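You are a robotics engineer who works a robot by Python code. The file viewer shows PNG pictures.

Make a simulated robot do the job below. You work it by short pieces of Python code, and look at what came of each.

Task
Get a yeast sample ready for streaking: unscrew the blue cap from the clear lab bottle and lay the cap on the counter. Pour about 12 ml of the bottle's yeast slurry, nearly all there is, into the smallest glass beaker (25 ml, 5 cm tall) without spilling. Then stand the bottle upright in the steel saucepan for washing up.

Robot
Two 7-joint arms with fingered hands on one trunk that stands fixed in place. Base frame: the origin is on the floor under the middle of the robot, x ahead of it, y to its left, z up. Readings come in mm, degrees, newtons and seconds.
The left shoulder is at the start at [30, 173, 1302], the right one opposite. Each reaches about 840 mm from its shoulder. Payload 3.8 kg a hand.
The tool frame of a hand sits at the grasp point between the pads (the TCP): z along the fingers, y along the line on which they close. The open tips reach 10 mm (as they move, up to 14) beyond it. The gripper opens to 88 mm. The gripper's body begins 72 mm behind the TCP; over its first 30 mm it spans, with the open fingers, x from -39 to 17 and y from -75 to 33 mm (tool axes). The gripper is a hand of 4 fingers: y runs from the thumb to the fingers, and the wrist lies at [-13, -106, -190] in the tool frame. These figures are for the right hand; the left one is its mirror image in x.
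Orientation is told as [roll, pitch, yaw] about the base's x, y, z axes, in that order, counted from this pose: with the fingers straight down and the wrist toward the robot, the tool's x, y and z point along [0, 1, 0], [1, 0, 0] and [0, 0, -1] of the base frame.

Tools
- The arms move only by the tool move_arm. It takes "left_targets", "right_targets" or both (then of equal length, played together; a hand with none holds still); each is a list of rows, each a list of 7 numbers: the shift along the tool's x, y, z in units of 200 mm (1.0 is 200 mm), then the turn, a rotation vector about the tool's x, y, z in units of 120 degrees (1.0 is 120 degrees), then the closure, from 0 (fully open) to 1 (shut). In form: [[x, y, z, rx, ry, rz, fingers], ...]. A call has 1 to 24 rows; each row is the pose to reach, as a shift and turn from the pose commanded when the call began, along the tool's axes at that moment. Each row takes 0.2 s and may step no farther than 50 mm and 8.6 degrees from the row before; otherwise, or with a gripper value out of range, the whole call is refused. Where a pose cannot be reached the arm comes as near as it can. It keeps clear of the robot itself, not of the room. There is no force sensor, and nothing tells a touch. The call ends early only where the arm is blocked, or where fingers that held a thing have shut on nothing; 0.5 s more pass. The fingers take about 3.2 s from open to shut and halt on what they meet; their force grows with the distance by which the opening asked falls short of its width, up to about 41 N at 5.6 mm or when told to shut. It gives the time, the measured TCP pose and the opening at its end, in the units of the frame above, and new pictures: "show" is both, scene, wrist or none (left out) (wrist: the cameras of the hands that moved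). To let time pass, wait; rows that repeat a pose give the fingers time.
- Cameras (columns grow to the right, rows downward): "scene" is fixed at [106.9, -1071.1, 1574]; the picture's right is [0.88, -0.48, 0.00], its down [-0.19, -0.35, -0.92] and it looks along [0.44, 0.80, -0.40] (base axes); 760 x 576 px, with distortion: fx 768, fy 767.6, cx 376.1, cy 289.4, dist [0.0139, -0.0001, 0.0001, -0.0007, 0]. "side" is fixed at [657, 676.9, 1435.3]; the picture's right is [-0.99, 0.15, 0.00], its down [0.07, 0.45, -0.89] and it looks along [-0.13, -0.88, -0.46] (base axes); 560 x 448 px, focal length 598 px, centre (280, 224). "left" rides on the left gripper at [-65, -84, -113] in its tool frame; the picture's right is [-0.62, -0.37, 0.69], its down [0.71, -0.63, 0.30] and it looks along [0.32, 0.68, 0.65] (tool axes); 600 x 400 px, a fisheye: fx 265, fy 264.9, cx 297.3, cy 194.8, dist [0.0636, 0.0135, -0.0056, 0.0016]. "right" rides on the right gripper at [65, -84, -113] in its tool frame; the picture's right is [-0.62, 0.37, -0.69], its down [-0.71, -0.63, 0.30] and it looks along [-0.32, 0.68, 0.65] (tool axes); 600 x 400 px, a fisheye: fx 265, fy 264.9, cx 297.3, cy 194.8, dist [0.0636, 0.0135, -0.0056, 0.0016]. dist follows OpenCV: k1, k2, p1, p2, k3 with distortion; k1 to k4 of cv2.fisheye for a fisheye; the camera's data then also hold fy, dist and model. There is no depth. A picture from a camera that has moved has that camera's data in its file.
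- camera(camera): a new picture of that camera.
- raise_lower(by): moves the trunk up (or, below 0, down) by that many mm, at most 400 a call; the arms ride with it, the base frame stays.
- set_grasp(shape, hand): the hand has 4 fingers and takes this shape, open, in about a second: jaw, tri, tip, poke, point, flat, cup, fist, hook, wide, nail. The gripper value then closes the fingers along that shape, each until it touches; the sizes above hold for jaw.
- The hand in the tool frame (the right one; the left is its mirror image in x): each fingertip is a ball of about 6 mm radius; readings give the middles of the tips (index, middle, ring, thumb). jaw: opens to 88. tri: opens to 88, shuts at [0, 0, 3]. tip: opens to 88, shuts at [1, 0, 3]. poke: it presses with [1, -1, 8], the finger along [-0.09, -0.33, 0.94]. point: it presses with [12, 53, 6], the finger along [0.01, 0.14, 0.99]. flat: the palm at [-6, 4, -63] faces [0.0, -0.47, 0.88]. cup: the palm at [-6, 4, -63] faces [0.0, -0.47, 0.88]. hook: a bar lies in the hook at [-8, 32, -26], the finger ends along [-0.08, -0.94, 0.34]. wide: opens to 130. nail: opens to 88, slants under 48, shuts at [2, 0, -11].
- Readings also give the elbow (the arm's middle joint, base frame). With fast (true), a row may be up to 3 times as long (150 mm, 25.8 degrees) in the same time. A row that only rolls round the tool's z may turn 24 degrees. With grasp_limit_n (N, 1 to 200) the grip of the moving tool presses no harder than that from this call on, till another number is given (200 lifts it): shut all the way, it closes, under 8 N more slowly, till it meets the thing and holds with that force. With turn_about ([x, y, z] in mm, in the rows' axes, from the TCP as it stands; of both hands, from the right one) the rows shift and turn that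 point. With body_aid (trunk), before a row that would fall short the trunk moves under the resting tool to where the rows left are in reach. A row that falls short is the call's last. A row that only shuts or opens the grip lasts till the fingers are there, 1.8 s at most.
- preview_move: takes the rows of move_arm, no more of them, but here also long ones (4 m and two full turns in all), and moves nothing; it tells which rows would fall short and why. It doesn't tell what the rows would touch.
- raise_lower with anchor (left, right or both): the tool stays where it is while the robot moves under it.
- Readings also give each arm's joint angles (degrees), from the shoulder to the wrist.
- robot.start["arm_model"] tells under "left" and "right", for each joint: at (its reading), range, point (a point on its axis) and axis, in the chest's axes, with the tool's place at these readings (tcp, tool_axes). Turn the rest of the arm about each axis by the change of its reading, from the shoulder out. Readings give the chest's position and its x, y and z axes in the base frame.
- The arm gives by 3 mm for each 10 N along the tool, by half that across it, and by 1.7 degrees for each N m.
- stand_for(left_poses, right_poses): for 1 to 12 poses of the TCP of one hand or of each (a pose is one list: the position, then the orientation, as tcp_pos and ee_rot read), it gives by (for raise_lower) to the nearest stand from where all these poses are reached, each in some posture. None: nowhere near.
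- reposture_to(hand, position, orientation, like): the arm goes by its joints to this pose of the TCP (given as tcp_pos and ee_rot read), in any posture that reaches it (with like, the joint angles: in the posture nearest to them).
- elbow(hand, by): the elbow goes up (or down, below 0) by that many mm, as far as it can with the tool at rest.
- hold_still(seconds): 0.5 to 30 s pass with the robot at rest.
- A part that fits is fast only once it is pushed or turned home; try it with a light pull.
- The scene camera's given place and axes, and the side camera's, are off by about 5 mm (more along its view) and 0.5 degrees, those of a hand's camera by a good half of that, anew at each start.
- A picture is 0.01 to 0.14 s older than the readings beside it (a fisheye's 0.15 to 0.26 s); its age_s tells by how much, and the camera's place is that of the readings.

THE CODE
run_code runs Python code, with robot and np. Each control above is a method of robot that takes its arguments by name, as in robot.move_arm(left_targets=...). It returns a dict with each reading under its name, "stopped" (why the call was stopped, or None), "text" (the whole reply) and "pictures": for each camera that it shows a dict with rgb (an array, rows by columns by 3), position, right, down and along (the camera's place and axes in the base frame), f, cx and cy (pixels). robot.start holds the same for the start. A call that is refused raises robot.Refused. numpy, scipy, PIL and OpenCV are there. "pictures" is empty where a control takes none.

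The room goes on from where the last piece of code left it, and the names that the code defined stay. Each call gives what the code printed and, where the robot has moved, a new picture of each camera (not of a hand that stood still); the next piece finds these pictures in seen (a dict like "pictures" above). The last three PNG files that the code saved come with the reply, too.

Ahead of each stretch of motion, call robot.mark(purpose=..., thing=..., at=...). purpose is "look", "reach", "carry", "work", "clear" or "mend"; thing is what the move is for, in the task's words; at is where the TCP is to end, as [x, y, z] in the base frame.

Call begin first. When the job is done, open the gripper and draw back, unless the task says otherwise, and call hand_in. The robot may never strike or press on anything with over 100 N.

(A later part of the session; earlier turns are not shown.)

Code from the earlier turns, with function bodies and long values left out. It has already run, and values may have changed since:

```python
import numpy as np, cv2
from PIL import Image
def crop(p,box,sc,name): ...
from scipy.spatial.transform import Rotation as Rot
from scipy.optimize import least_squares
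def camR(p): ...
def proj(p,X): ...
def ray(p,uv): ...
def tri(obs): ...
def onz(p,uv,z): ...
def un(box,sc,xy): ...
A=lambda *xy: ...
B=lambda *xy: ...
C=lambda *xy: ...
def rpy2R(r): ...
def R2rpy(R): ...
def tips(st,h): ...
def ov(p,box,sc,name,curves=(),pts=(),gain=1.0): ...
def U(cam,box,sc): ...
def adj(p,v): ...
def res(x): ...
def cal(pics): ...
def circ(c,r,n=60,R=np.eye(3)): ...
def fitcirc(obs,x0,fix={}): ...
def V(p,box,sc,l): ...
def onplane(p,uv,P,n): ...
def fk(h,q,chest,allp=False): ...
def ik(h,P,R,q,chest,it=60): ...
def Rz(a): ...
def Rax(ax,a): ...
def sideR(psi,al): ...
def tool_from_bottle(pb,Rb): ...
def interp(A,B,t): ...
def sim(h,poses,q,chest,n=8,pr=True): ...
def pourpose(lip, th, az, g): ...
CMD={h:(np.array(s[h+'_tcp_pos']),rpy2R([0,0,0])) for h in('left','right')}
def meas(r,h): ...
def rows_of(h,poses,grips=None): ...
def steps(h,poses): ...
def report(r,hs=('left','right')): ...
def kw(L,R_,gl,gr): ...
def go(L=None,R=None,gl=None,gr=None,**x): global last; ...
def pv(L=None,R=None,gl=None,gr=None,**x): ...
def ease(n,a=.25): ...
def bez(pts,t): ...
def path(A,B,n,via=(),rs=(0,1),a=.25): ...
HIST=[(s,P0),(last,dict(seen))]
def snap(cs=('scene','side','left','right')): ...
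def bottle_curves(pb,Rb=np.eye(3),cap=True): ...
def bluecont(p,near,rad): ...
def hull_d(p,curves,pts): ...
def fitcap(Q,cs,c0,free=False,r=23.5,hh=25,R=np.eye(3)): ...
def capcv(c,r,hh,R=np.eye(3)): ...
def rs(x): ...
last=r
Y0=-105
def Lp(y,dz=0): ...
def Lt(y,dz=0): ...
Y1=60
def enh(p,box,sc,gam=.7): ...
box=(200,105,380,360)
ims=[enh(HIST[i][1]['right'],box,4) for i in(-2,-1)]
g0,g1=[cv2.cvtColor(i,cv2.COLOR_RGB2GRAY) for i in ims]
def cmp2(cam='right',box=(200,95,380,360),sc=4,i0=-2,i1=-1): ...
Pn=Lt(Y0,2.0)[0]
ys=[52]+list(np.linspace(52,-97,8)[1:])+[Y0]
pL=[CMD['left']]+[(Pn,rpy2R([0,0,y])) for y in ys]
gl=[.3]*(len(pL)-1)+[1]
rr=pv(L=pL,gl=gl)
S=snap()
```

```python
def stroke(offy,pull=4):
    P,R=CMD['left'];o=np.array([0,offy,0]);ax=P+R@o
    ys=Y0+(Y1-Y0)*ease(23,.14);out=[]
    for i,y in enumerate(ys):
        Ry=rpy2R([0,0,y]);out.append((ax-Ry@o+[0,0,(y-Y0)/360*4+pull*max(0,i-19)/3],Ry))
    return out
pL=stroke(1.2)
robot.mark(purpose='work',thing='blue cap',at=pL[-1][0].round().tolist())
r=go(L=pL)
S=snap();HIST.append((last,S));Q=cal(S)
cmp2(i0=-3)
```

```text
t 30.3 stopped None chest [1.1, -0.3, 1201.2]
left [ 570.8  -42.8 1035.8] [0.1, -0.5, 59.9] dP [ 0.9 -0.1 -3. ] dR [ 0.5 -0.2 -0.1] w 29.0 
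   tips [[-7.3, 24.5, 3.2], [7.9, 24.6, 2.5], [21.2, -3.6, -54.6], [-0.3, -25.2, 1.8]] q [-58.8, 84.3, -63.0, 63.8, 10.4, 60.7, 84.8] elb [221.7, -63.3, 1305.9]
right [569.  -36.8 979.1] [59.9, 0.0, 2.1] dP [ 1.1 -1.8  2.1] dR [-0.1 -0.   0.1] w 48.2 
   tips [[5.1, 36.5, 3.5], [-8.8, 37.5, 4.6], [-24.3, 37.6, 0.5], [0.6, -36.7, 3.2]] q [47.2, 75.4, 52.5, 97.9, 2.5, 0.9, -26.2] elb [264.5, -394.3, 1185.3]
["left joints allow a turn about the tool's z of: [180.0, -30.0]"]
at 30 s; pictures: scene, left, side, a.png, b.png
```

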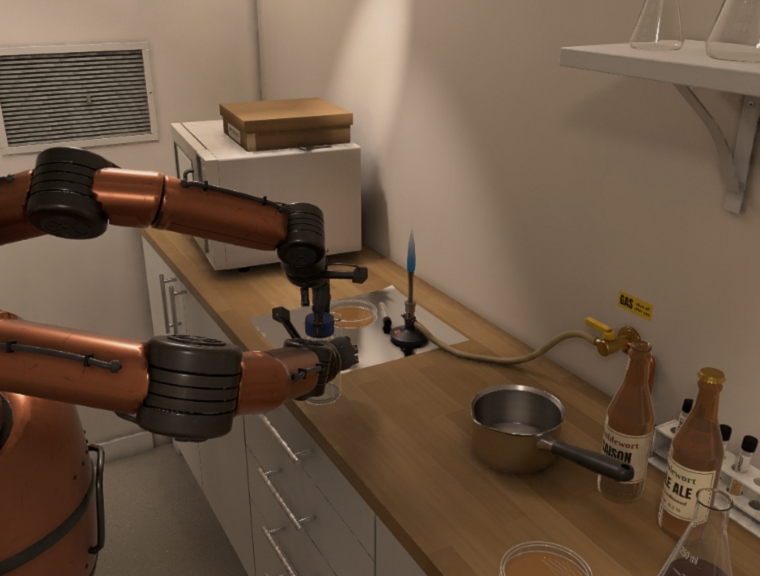

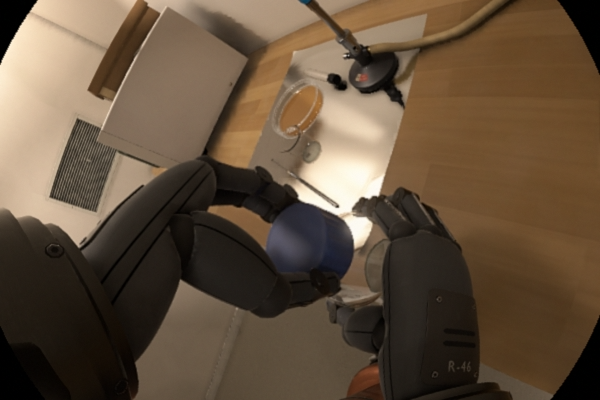

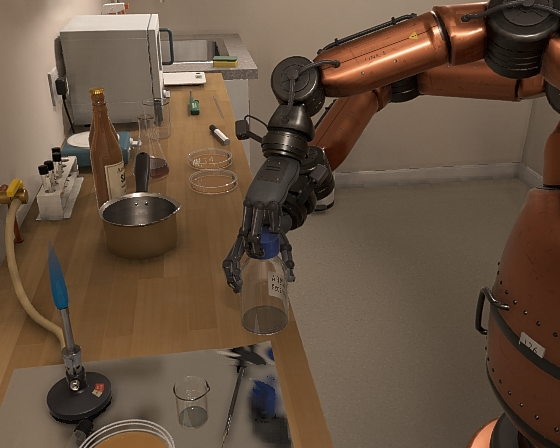

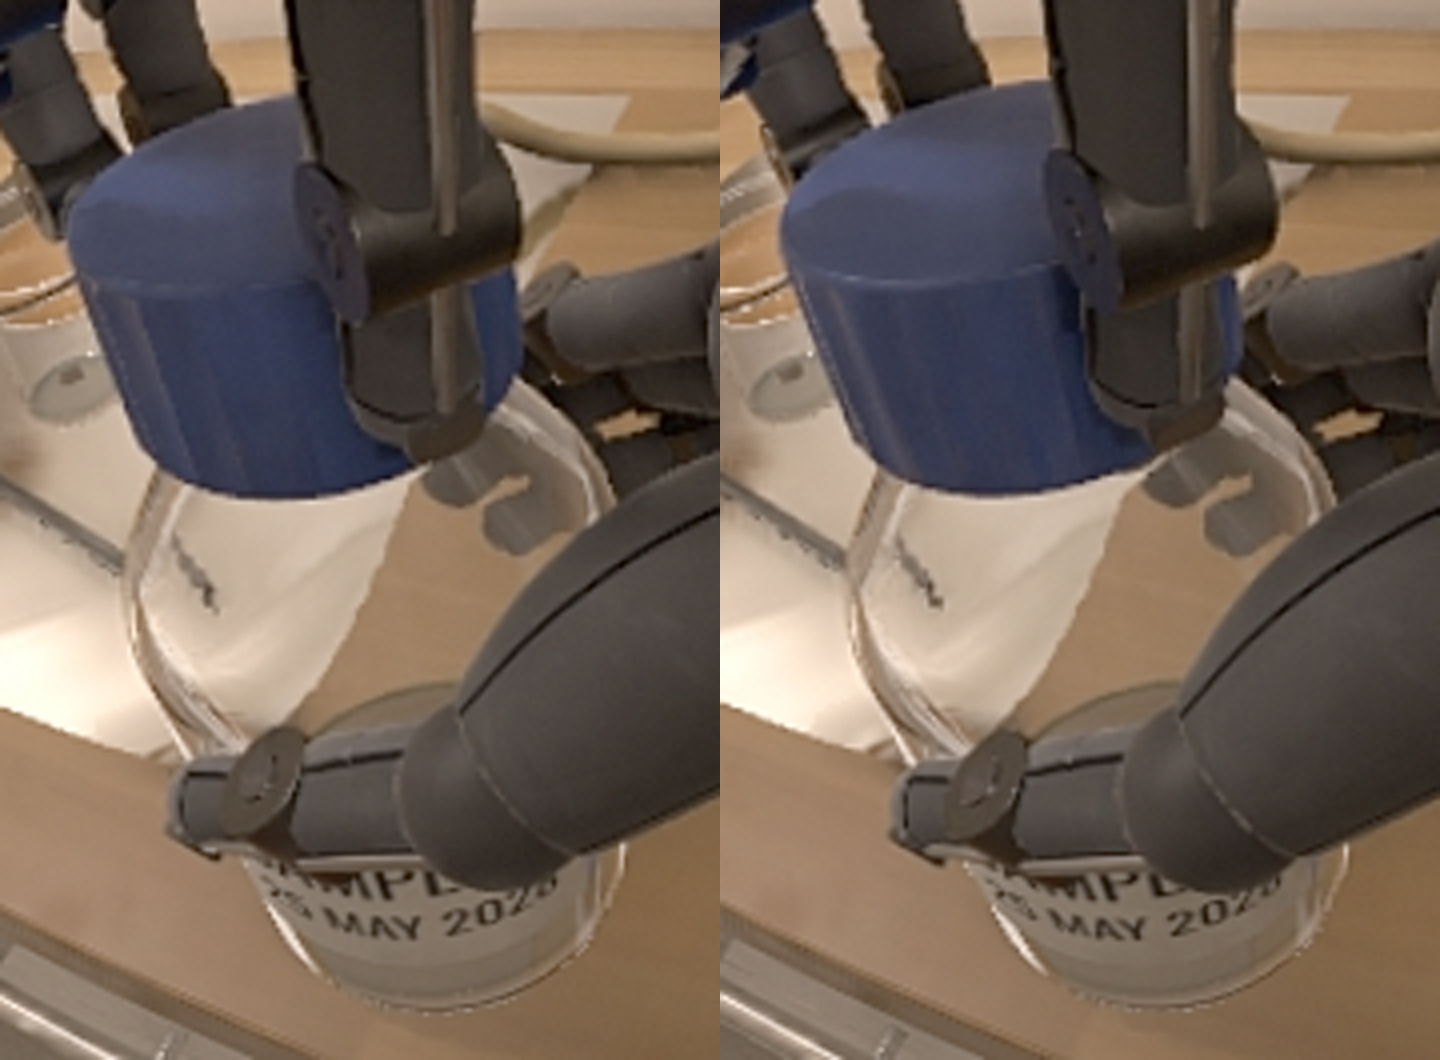

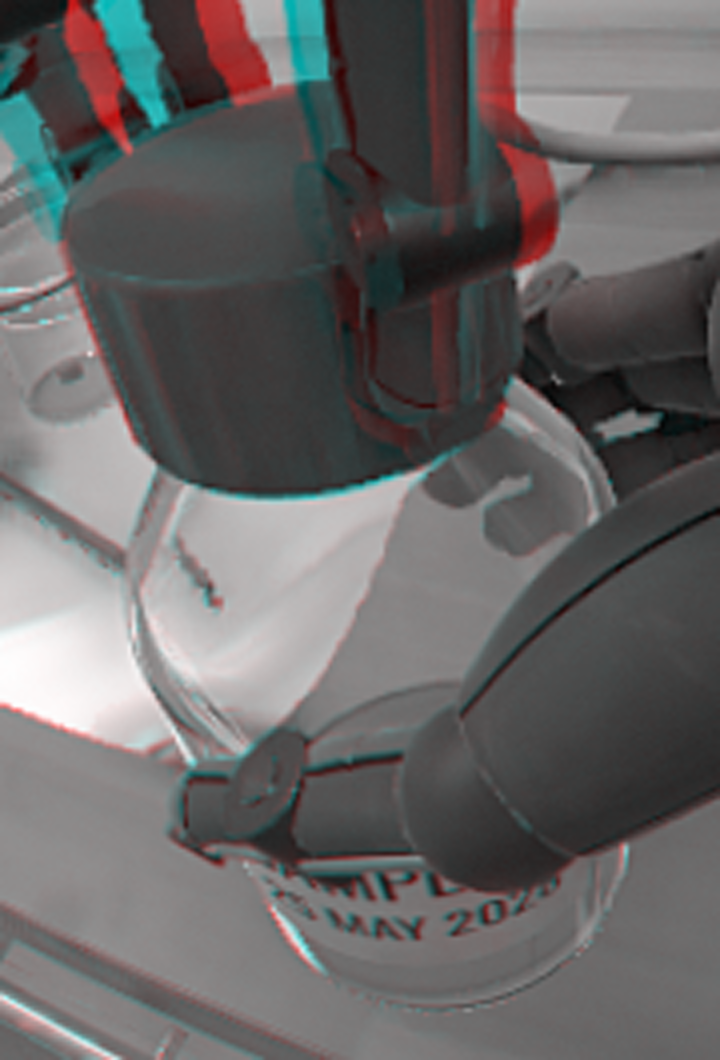

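```python
def rewind(dz):
    Pn=Lt(Y0,dz)[0]
    ys=[52]+list(np.linspace(52,-97,8)[1:])+[Y0]
    pL=[CMD['left']]+[(Pn,rpy2R([0,0,y])) for y in ys];pL.append(pL[-1])
    gl=[.3]*(len(pL)-1)+[1]
    rr=pv(L=pL,gl=gl);assert 'every row is in reach' in rr['text']
    robot.mark(purpose='reach',thing='blue cap',at=Pn.round().tolist())
    return go(L=pL,gl=gl)
r=rewind(3.0)
S=snap();HIST.append((last,S))
tp=np.array(r['left_fingertips']);oy=(tp[:2,1].mean()+tp[3,1])/2
assert r['stopped'] is None and 45<tp[:2,1].mean()-tp[3,1]<60
pL=stroke(float(np.clip(.7*oy+.5,-1.5,1.5)))
robot.mark(purpose='work',thing='blue cap',at=pL[-1][0].round().tolist())
r=go(L=pL)
S=snap();HIST.append((last,S));Q=cal(S)
cmp2(i0=-3)
```

```text
['every row is in reach', 'left fingertips at the last pose, as now bent (base frame): [[557.0, -62.0, 1032.0], [572.0, -66.0, 1032.0], [592.0, -42.0, 1090.0], [577.0, -16.0, 1033.0]]']
t 35.8 stopped None chest [1.0, -0.1, 1200.8]
left [ 570.5  -39.9 1035.7] [0.0, -0.1, -105.0] dP [-0.3  0.6  1.7] dR [-0.1  0.   0. ] w 26.9 
   tips [[-11.6, 23.2, 2.9], [8.5, 23.8, 2.8], [20.9, -4.9, -54.2], [1.2, -25.4, 2.9]] q [2.9, 71.8, 36.5, 50.5, -18.2, 68.9, -83.9] elb [347.9, 194.0, 1273.1]
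right [568.2 -35.  978.7] [59.7, -0.2, 1.9] dP [0.3 0.  1.7] dR [-0.3 -0.2 -0.1] w 48.1 
   tips [[5.1, 36.5, 3.5], [-9.2, 37.2, 2.5], [-23.2, 38.3, 0.6], [0.6, -36.7, 3.2]] q [47.2, 75.7, 52.6, 98.0, 2.4, 0.6, -26.3] elb [270.1, -395.7, 1183.4]
["left joints allow a turn about the tool's z of: [10.0, -200.0]"]
t 41.1 stopped None chest [-0.3, -0.1, 1202.2]
left [ 571.2  -35.8 1043.7] [-0.1, -0.3, 60.3] dP [0.3 4.4 3.9] dR [ 0.2 -0.2  0.3] w 8.8 
   tips [[-6.7, 4.3, -1.1], [8.5, -3.5, -5.9], [20.3, -2.8, -55.2], [-0.7, 12.9, -8.7]] q [-60.5, 87.3, -70.8, 64.5, 20.0, 61.9, 78.9] elb [218.4, -73.8, 1295.5]
right [569.  -37.7 981.4] [60.1, 0.2, 1.6] dP [ 1.1 -2.7  4.4] dR [ 0.1  0.2 -0.4] w 50.4 
   tips [[5.8, 33.5, 3.3], [-9.2, 37.2, 2.5], [-21.8, 38.4, -0.4], [-6.0, -33.9, 1.8]] q [47.3, 75.1, 52.6, 98.0, 2.9, 0.9, -25.8] elb [263.7, -395.4, 1185.1]
["left joints allow a turn about the tool's z of: [180.0, -30.0]"]
at 43 s; pictures: scene, left, side, a.png, b.png
```

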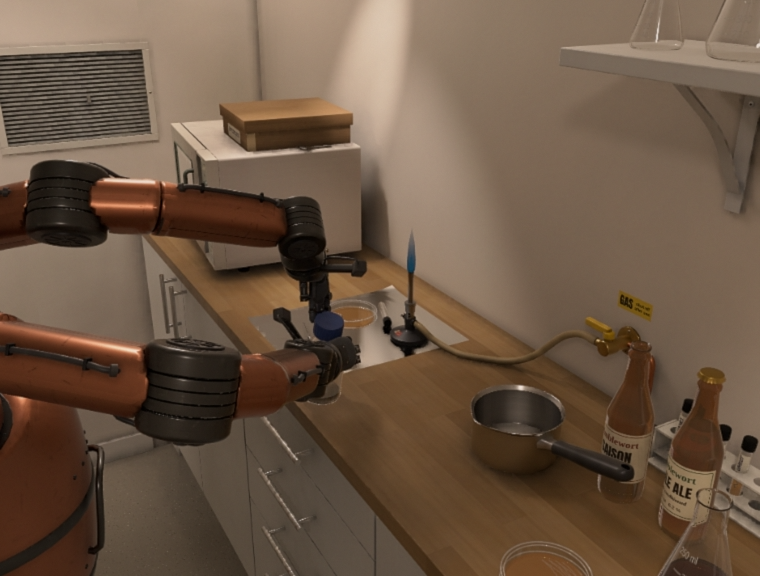

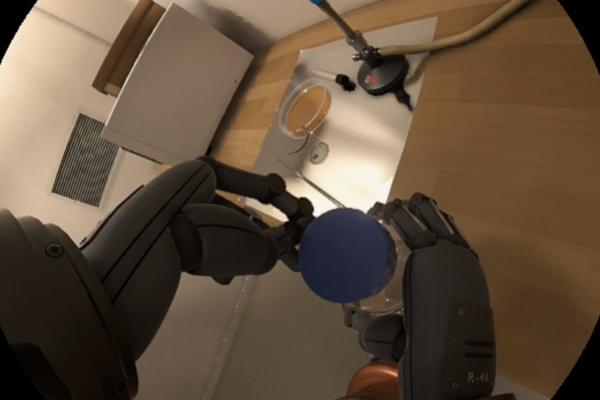

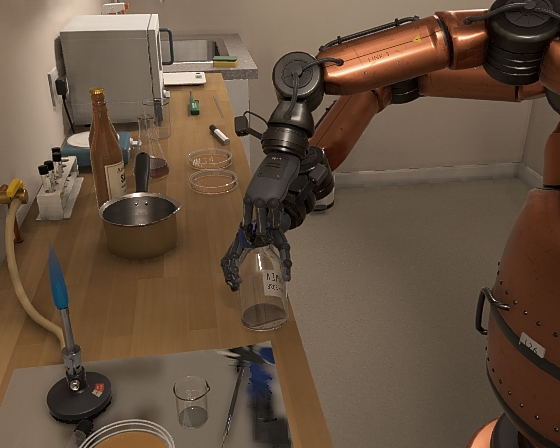

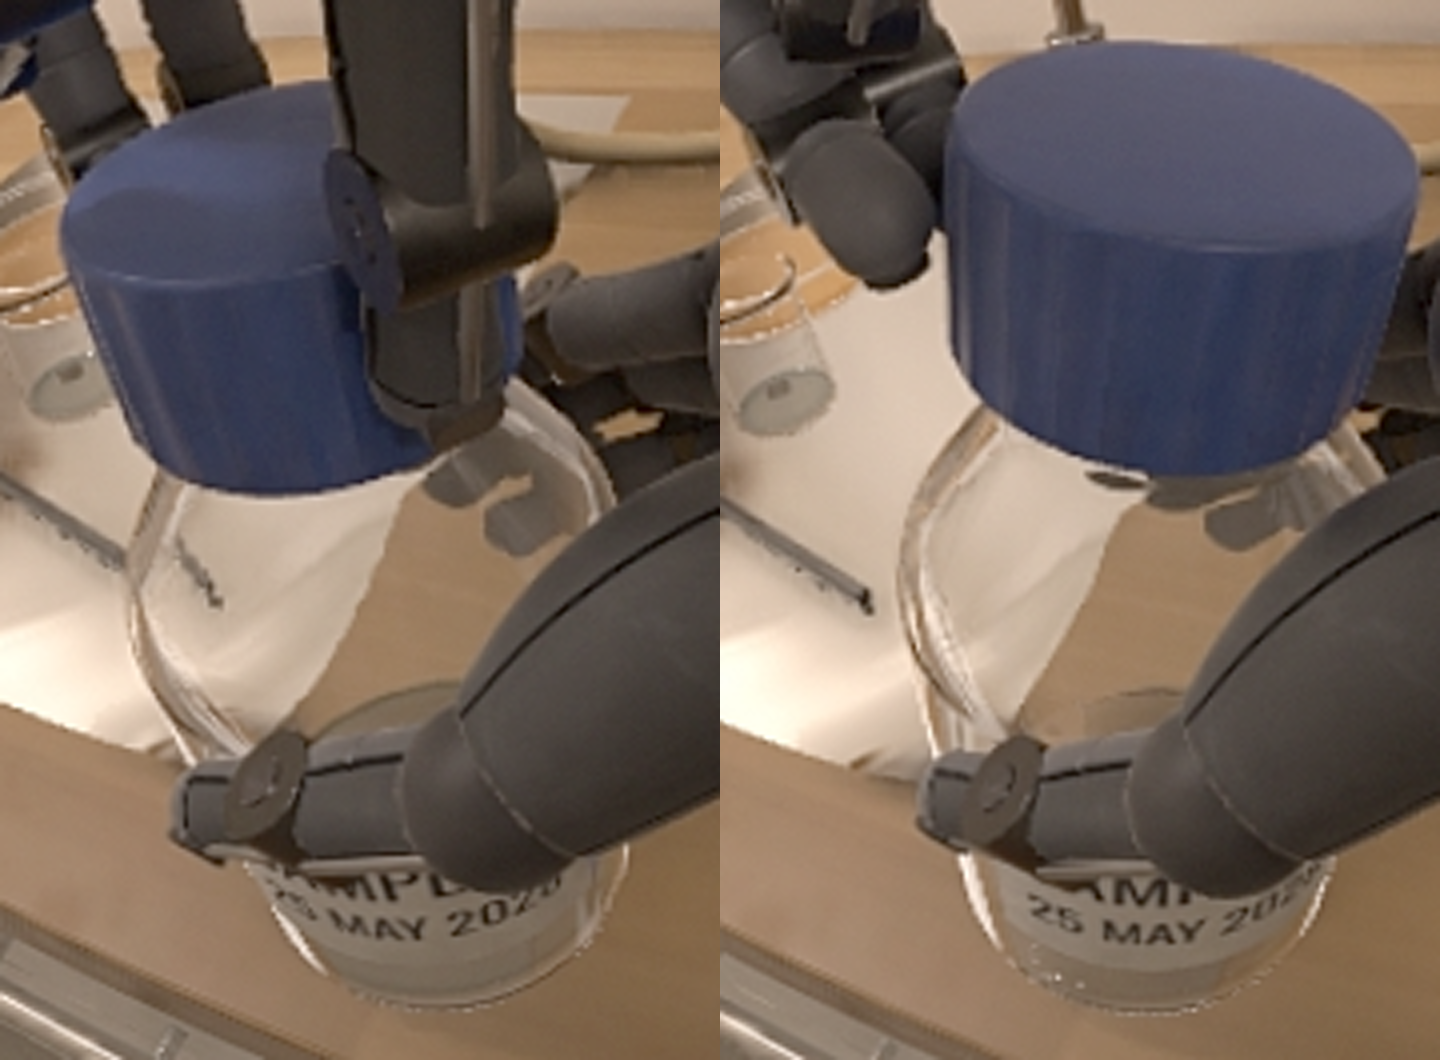

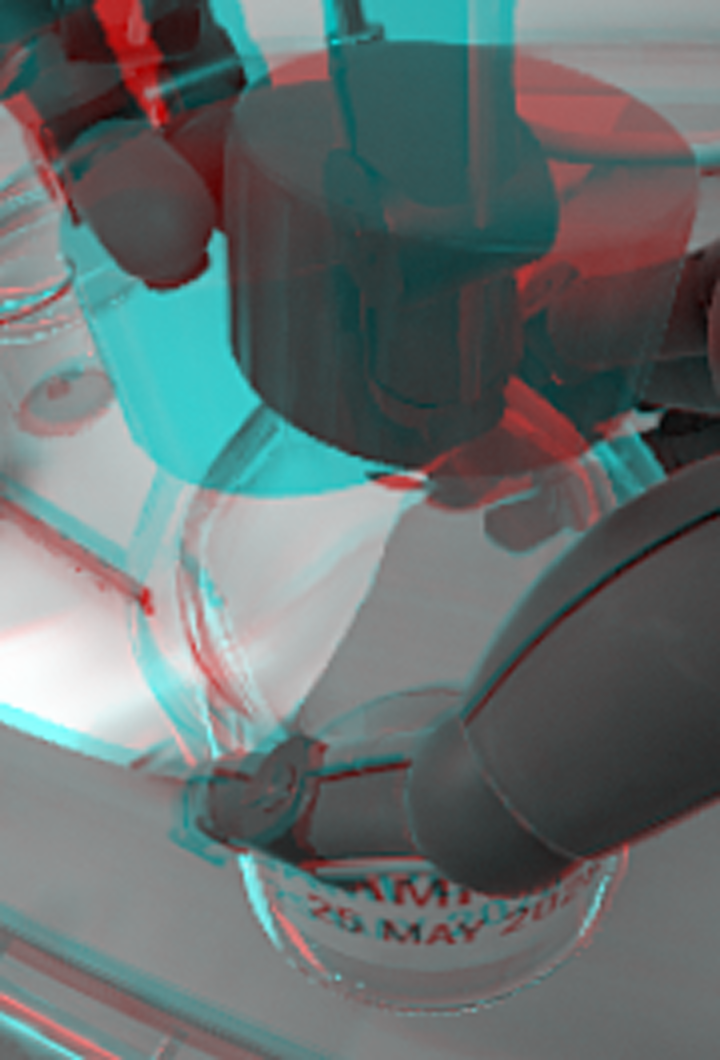

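```python
print(last['text'])
Image.fromarray(np.vstack([np.hstack([enh(HIST[i][1]['left'],(180,130,460,340),2) for i in ii]) for ii in((-7,-4),(-3,-2))])).save('a.png')
Image.fromarray(np.hstack([enh(HIST[i][1]['right'],(190,60,390,360),3) for i in(-4,-2)])).save('b.png')
def fitcap5(Q,cs,c0,r=23.2,hh=25,t0=(0,0)):
    C_={k:bluecont(Q[k],proj(Q[k],np.array(c0)-[0,0,12])[0],80 if k in('left','right') else 20) for k in cs}
    C_={k:v[::max(1,len(v)//100)] for k,v in C_.items()}
    def rs(x):
        R=Rot.from_rotvec(np.radians([x[3],x[4],0])).as_matrix()
        return np.concatenate([hull_d(Q[k],capcv(x[:3],r,hh,R),C_[k]) for k in cs])
    so=least_squares(rs,np.r_[c0,t0],loss='soft_l1',f_scale=.5);so=least_squares(rs,so.x,loss='cauchy',f_scale=.5)
    return so.x.round(2),np.median(np.abs(so.fun)).round(2)
for cs in(['right'],['left'],['left','right']):
    x,_e=fitcap5(Q,cs,[578,-58,1043],t0=(10,3));print(cs,x,_e)
Rb=Rot.from_rotvec(np.radians([x[3],x[4],0])).as_matrix()
cv=bottle_curves(x[:3]-143*Rb[:,2],Rb)[:3]+capcv(x[:3],23.2,25,Rb)
ov(Q['right'],(160,60,440,360),2.5,'t1.png',cv,gain=1.6);ov(Q['left'],(220,100,500,400),2.5,'t2.png',cv,gain=1.6)
Image.fromarray(np.hstack([np.array(Image.open(f'{t}.png')) for t in('t1','t2')])).save('c.png')
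import os;os.remove('t1.png');os.remove('t2.png')
```

```text
t: 41.1
left_tcp_pos: [571.2, -35.8, 1043.7]
left_ee_rot: [-0.1, -0.3, 60.3]
left_gripper_width: 8.8
left_shape: tri
left_fingertips: [[-6.7, 4.3, -1.1], [8.5, -3.5, -5.9], [20.3, -2.8, -55.2], [-0.7, 12.9, -8.7]]
left_joint angles: [-60.5, 87.3, -70.8, 64.5, 20.0, 61.9, 78.9]
left_elbow: [218.4, -73.8, 1295.5]
right_tcp_pos: [569.0, -37.7, 981.4]
right_ee_rot: [60.1, 0.2, 1.6]
right_gripper_width: 50.4
right_shape: jaw
right_fingertips: [[5.8, 33.5, 3.3], [-9.2, 37.2, 2.5], [-21.8, 38.4, -0.4], [-6.0, -33.9, 1.8]]
right_joint angles: [47.3, 75.1, 52.6, 98.0, 2.9, 0.9, -25.8]
right_elbow: [263.7, -395.4, 1185.1]
left joints allow a turn about the tool's z of: [180.0, -30.0]
trunk travel left (down, up): [-209.0, 381.0]
chest position: [-0.3, -0.1, 1202.2]
chest axes: [[1.0, 0.0, 0.0006], [0.0, 1.0, 0.0001], [-0.0006, -0.0001, 1.0]]
['right'] [ 576.85  -70.   1047.94   15.26    4.28] 0.35
['left'] [ 576.15  -67.03 1046.53   24.73    7.06] 0.38
['left', 'right'] [ 576.66  -68.54 1048.5    13.54    4.49] 1.96
at 43 s; pictures: a.png, b.png, c.png
```

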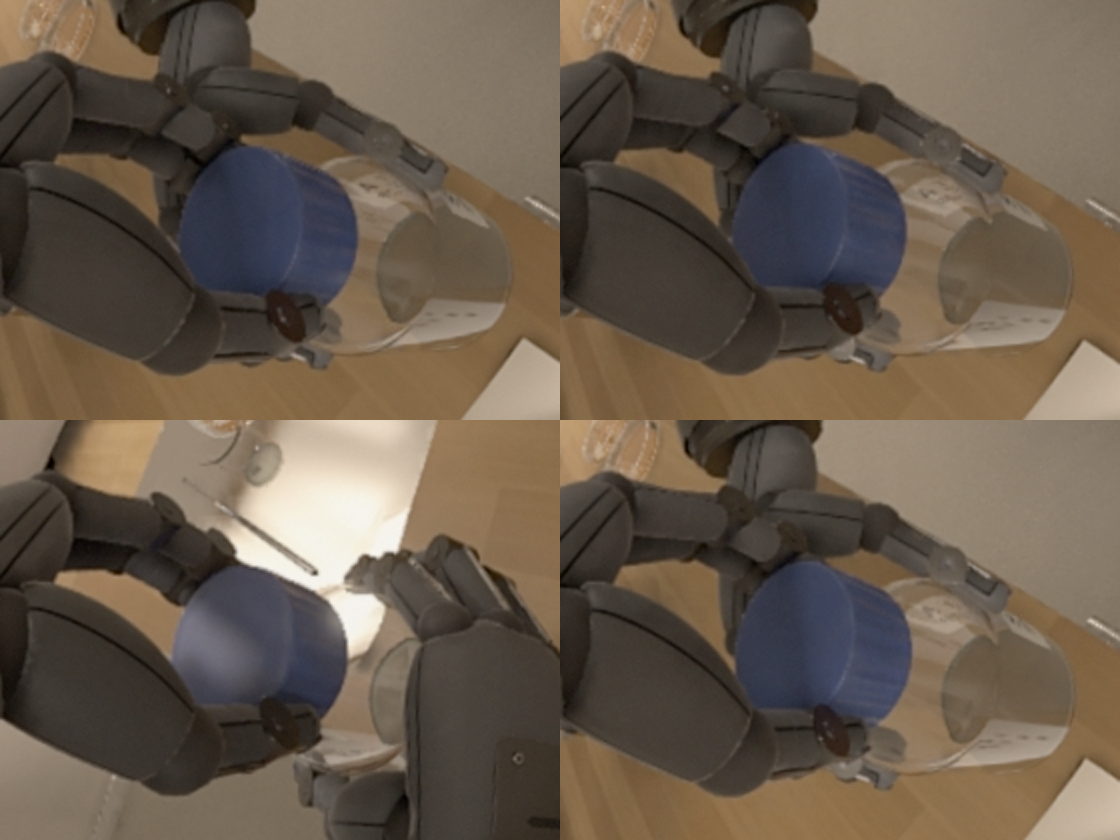

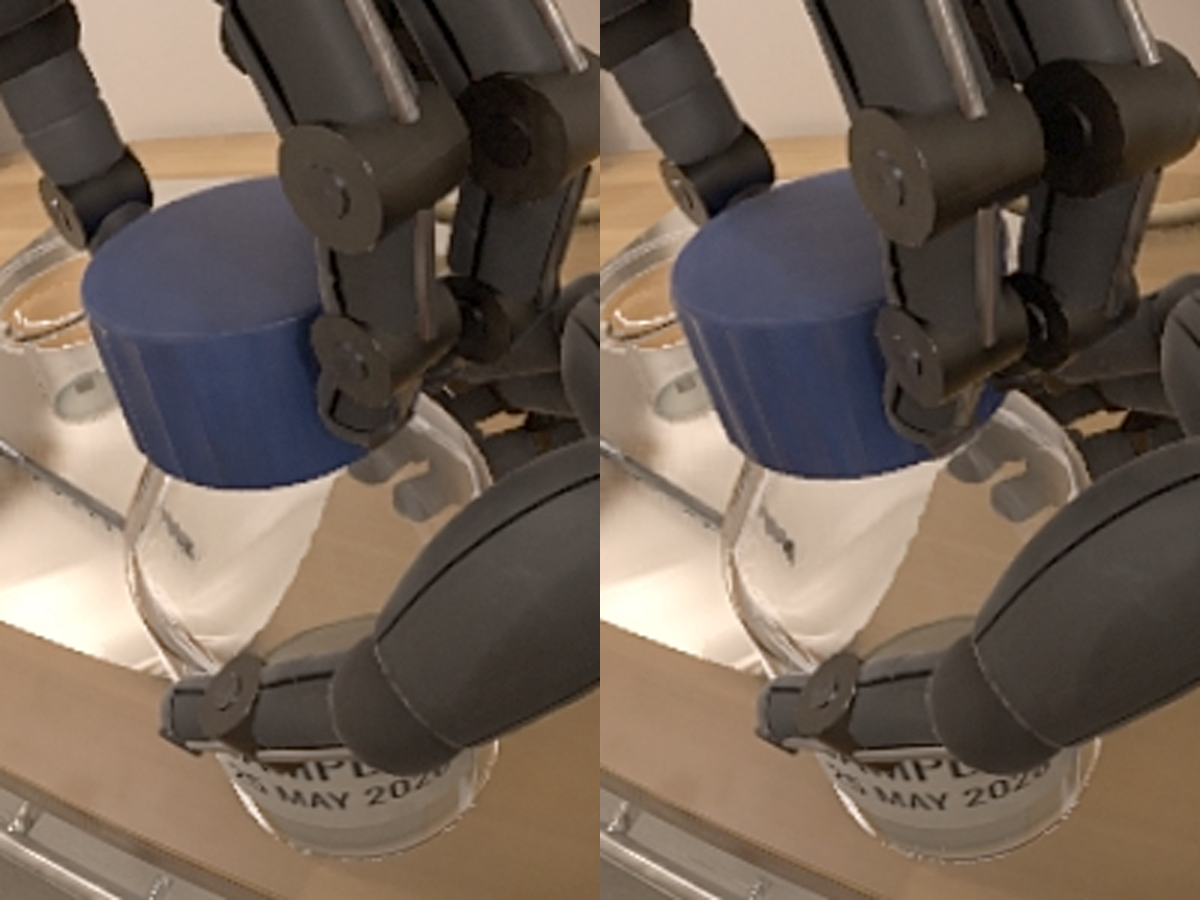

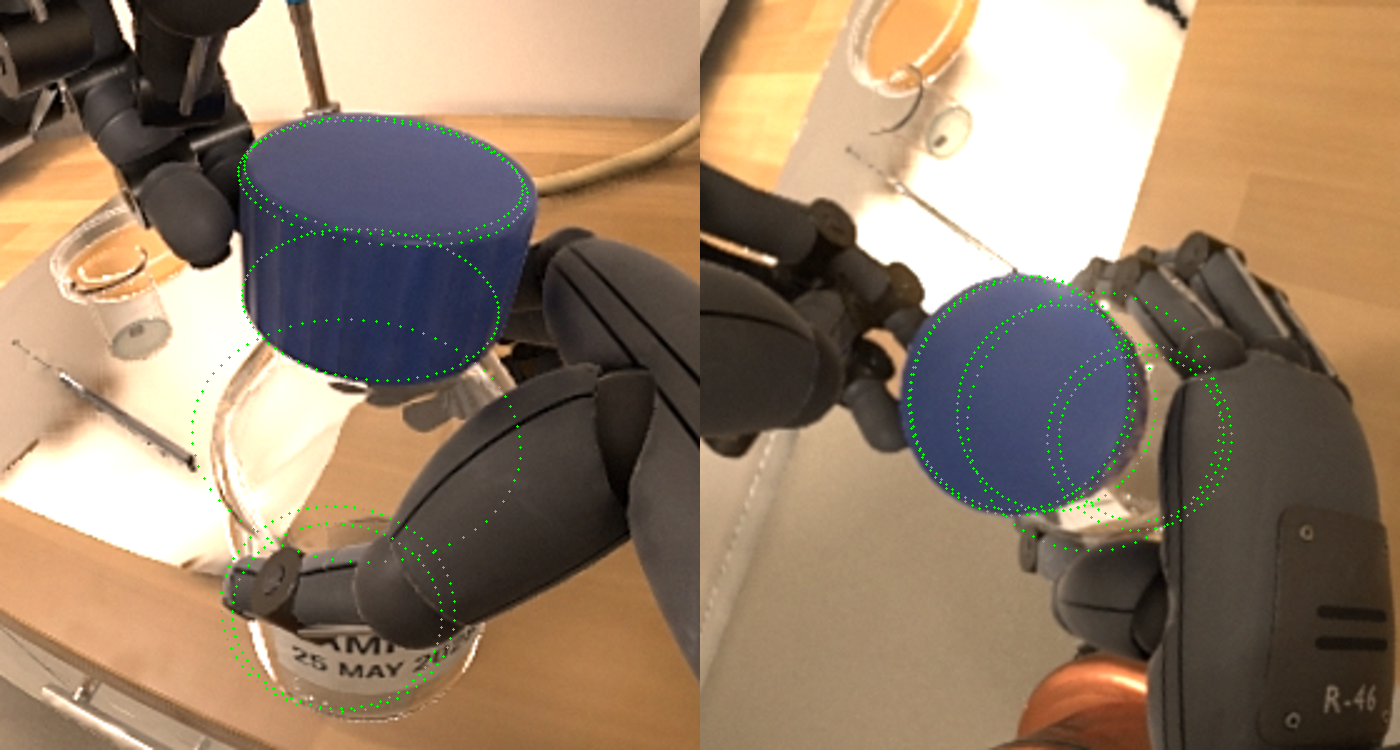

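```python
P,R=CMD['left']
tgt=(np.array([570,-25,1085.]),rpy2R([0,0,35]))
pL=path(CMD['left'],tgt,8,via=[P+[-4,22,10]],rs=(.45,1),a=.4);print(steps('left',pL))
robot.mark(purpose='mend',thing='blue cap',at=tgt[0].round().tolist())
r=go(L=pL,gl=[1,1,1,1,.9,.8,.7,.6])
S=snap();HIST.append((last,S));Q=cal(S)
cmp2(box=(200,85,390,360))
for cs in(['right'],['left'],['left','right']):
    x,_e=fitcap5(Q,cs,[575,-60,1045],t0=(10,3));print(cs,x,_e)
```

```text
[9.5 8.3]
t 44.8 stopped stopped in row 1 (left hand): the held thing left the tool; the commanded pose is now the measured one chest [0.4, 0.1, 1201.8]
left [ 571.7  -33.4 1043.5] [-0.1, -0.6, 60.7] dP [  1.7  -8.4 -41.5] dR [ 0.4 -0.5 25.7] w 0.0 
   tips [[-8.7, -0.2, -1.0], [8.1, -8.2, -2.9], [20.8, -2.6, -57.0], [-1.0, 18.8, -6.8]] q [-60.5, 87.3, -71.0, 64.7, 19.9, 61.9, 79.1] elb [218.6, -73.2, 1296.1]
right [573.3 -41.5 979.7] [60.2, -0.9, 1.4] dP [ 5.4 -6.5  2.7] dR [ 0.2 -0.9 -0.6] w 50.3 
   tips [[4.3, 34.4, 3.3], [-10.1, 37.5, 2.7], [-23.7, 37.3, 1.4], [2.3, -34.5, 1.5]] q [48.1, 76.0, 53.4, 97.5, 2.1, 1.0, -26.6] elb [265.2, -398.1, 1184.8]
["left joints allow a turn about the tool's z of: [180.0, -30.0]", 'stopped in row 1 (left hand): the held thing left the tool; the commanded pose is now the measured one']
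['right'] [ 581.04  -66.52 1047.44   10.63    5.29] 0.34
['left'] [ 580.7   -64.43 1046.33   23.35    6.16] 0.45
['left', 'right'] [ 580.79  -64.4  1047.63    8.77    4.39] 1.83
at 46 s; pictures: scene, side, a.png, b.png
```

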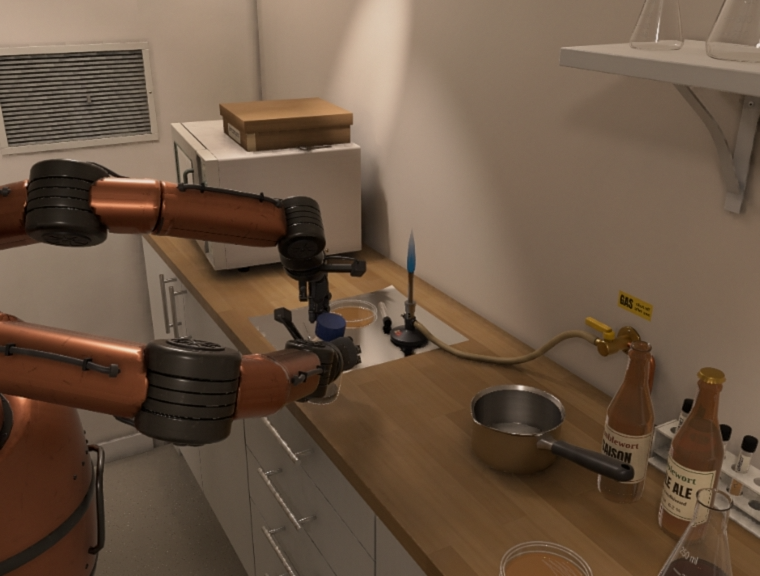

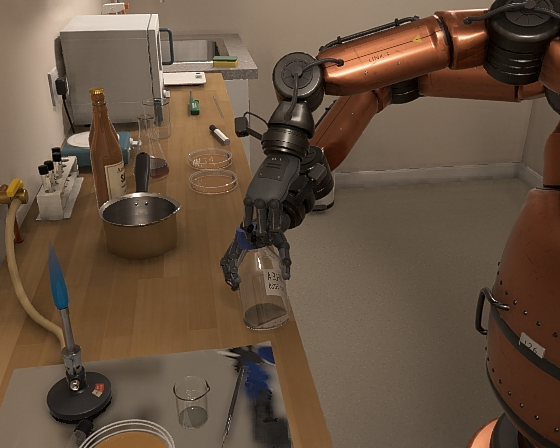

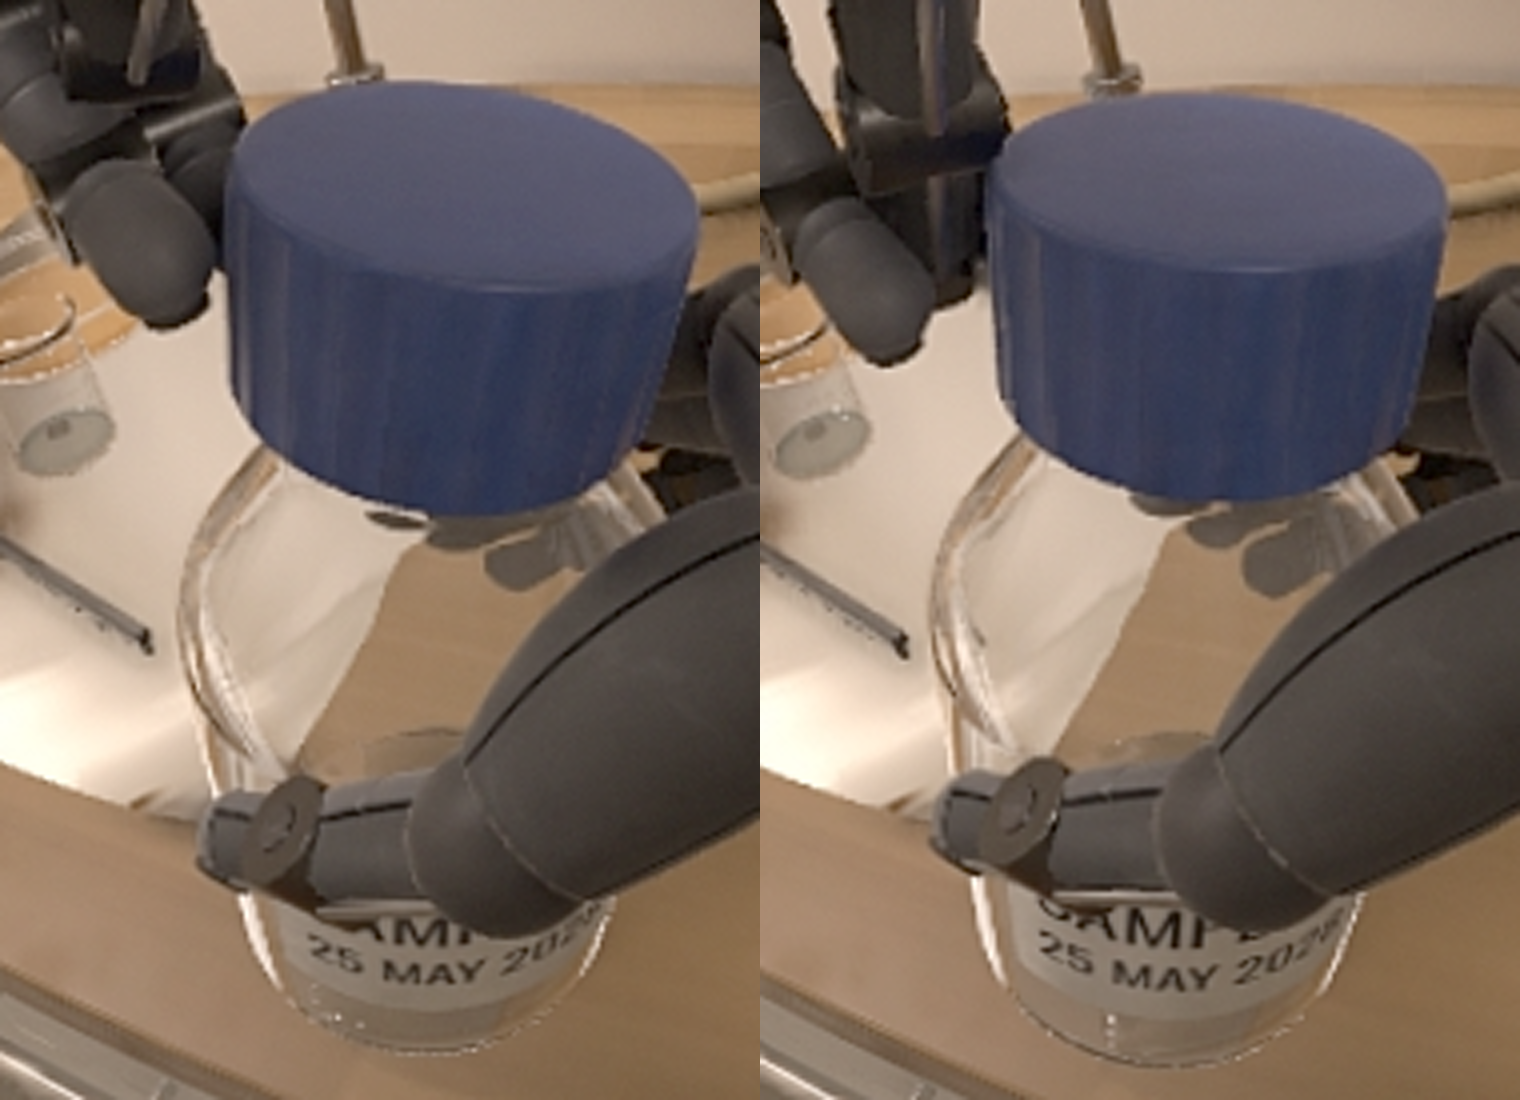

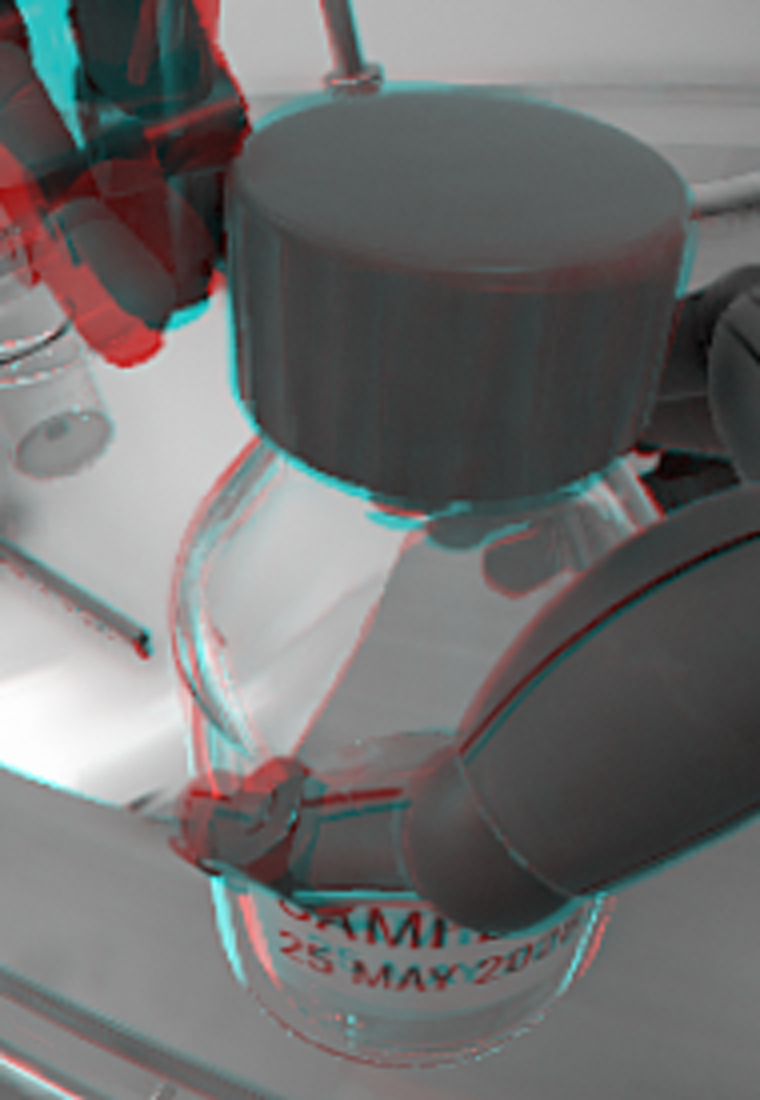

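```python
def sync(r=None):
    for h in CMD: CMD[h]=meas(r or last,h)
sync()
P,R=CMD['left']
tgt=(np.array([572,-25,1088.]),rpy2R([0,0,35]))
pL=path(CMD['left'],tgt,8,via=[P+[-4,18,12]],rs=(.3,1),a=.3);print(steps('left',pL))
robot.mark(purpose='mend',thing='blue cap',at=tgt[0].round().tolist())
r=go(L=pL,gl=[1,1,1,.9,.8,.7,.6,.55])
if r['stopped']:sync()
S=snap();HIST.append((last,S));Q=cal(S)
for cs in(['right'],['left'],['left','right']):
    x,_e=fitcap5(Q,cs,[575,-60,1045],t0=(10,3));print(cs,x,_e)
Image.fromarray(enh(Q['right'],(200,85,400,365),4)).save('a.png')
Image.fromarray(enh(Q['side'],(215,215,315,345),8)).save('b.png')
Image.fromarray(enh(Q['scene'],(280,300,380,415),9)).save('c.png')
```

```text
[8. 6.]
t 48.4 stopped None chest [0.3, 0.1, 1201.8]
left [ 570.9  -26.2 1088.2] [0.1, 0.2, 34.8] dP [-1.1 -1.2  0.2] dR [-0.   0.2 -0.2] w 38.3 
   tips [[-7.0, 25.9, 3.5], [6.8, 25.8, 3.0], [21.1, -5.4, -46.6], [1.3, -27.7, 3.3]] q [-64.9, 73.2, -65.2, 81.1, 15.4, 40.4, 53.4] elb [191.3, -53.1, 1366.0]
right [571.2 -40.8 980.9] [60.0, -0.5, 1.5] dP [-2.1  0.7  1.2] dR [-0.2  0.4  0.1] w 49.2 
   tips [[6.4, 35.3, 3.0], [-9.1, 37.1, 3.1], [-22.8, 38.4, 1.0], [-2.8, -33.9, 2.5]] q [47.8, 75.8, 53.2, 97.6, 2.2, 1.0, -26.5] elb [262.9, -396.7, 1184.1]
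["left joints allow a turn about the tool's z of: [150.0, -60.0]"]
['right'] [ 578.03  -64.95 1047.87    9.71    3.83] 0.26
['left'] [ 580.55  -62.63 1040.37   17.01    5.02] 0.42
['left', 'right'] [ 578.42  -64.51 1047.24   10.17    2.3 ] 0.68
at 48 s; pictures: scene, left, side, a.png, b.png, c.png
```

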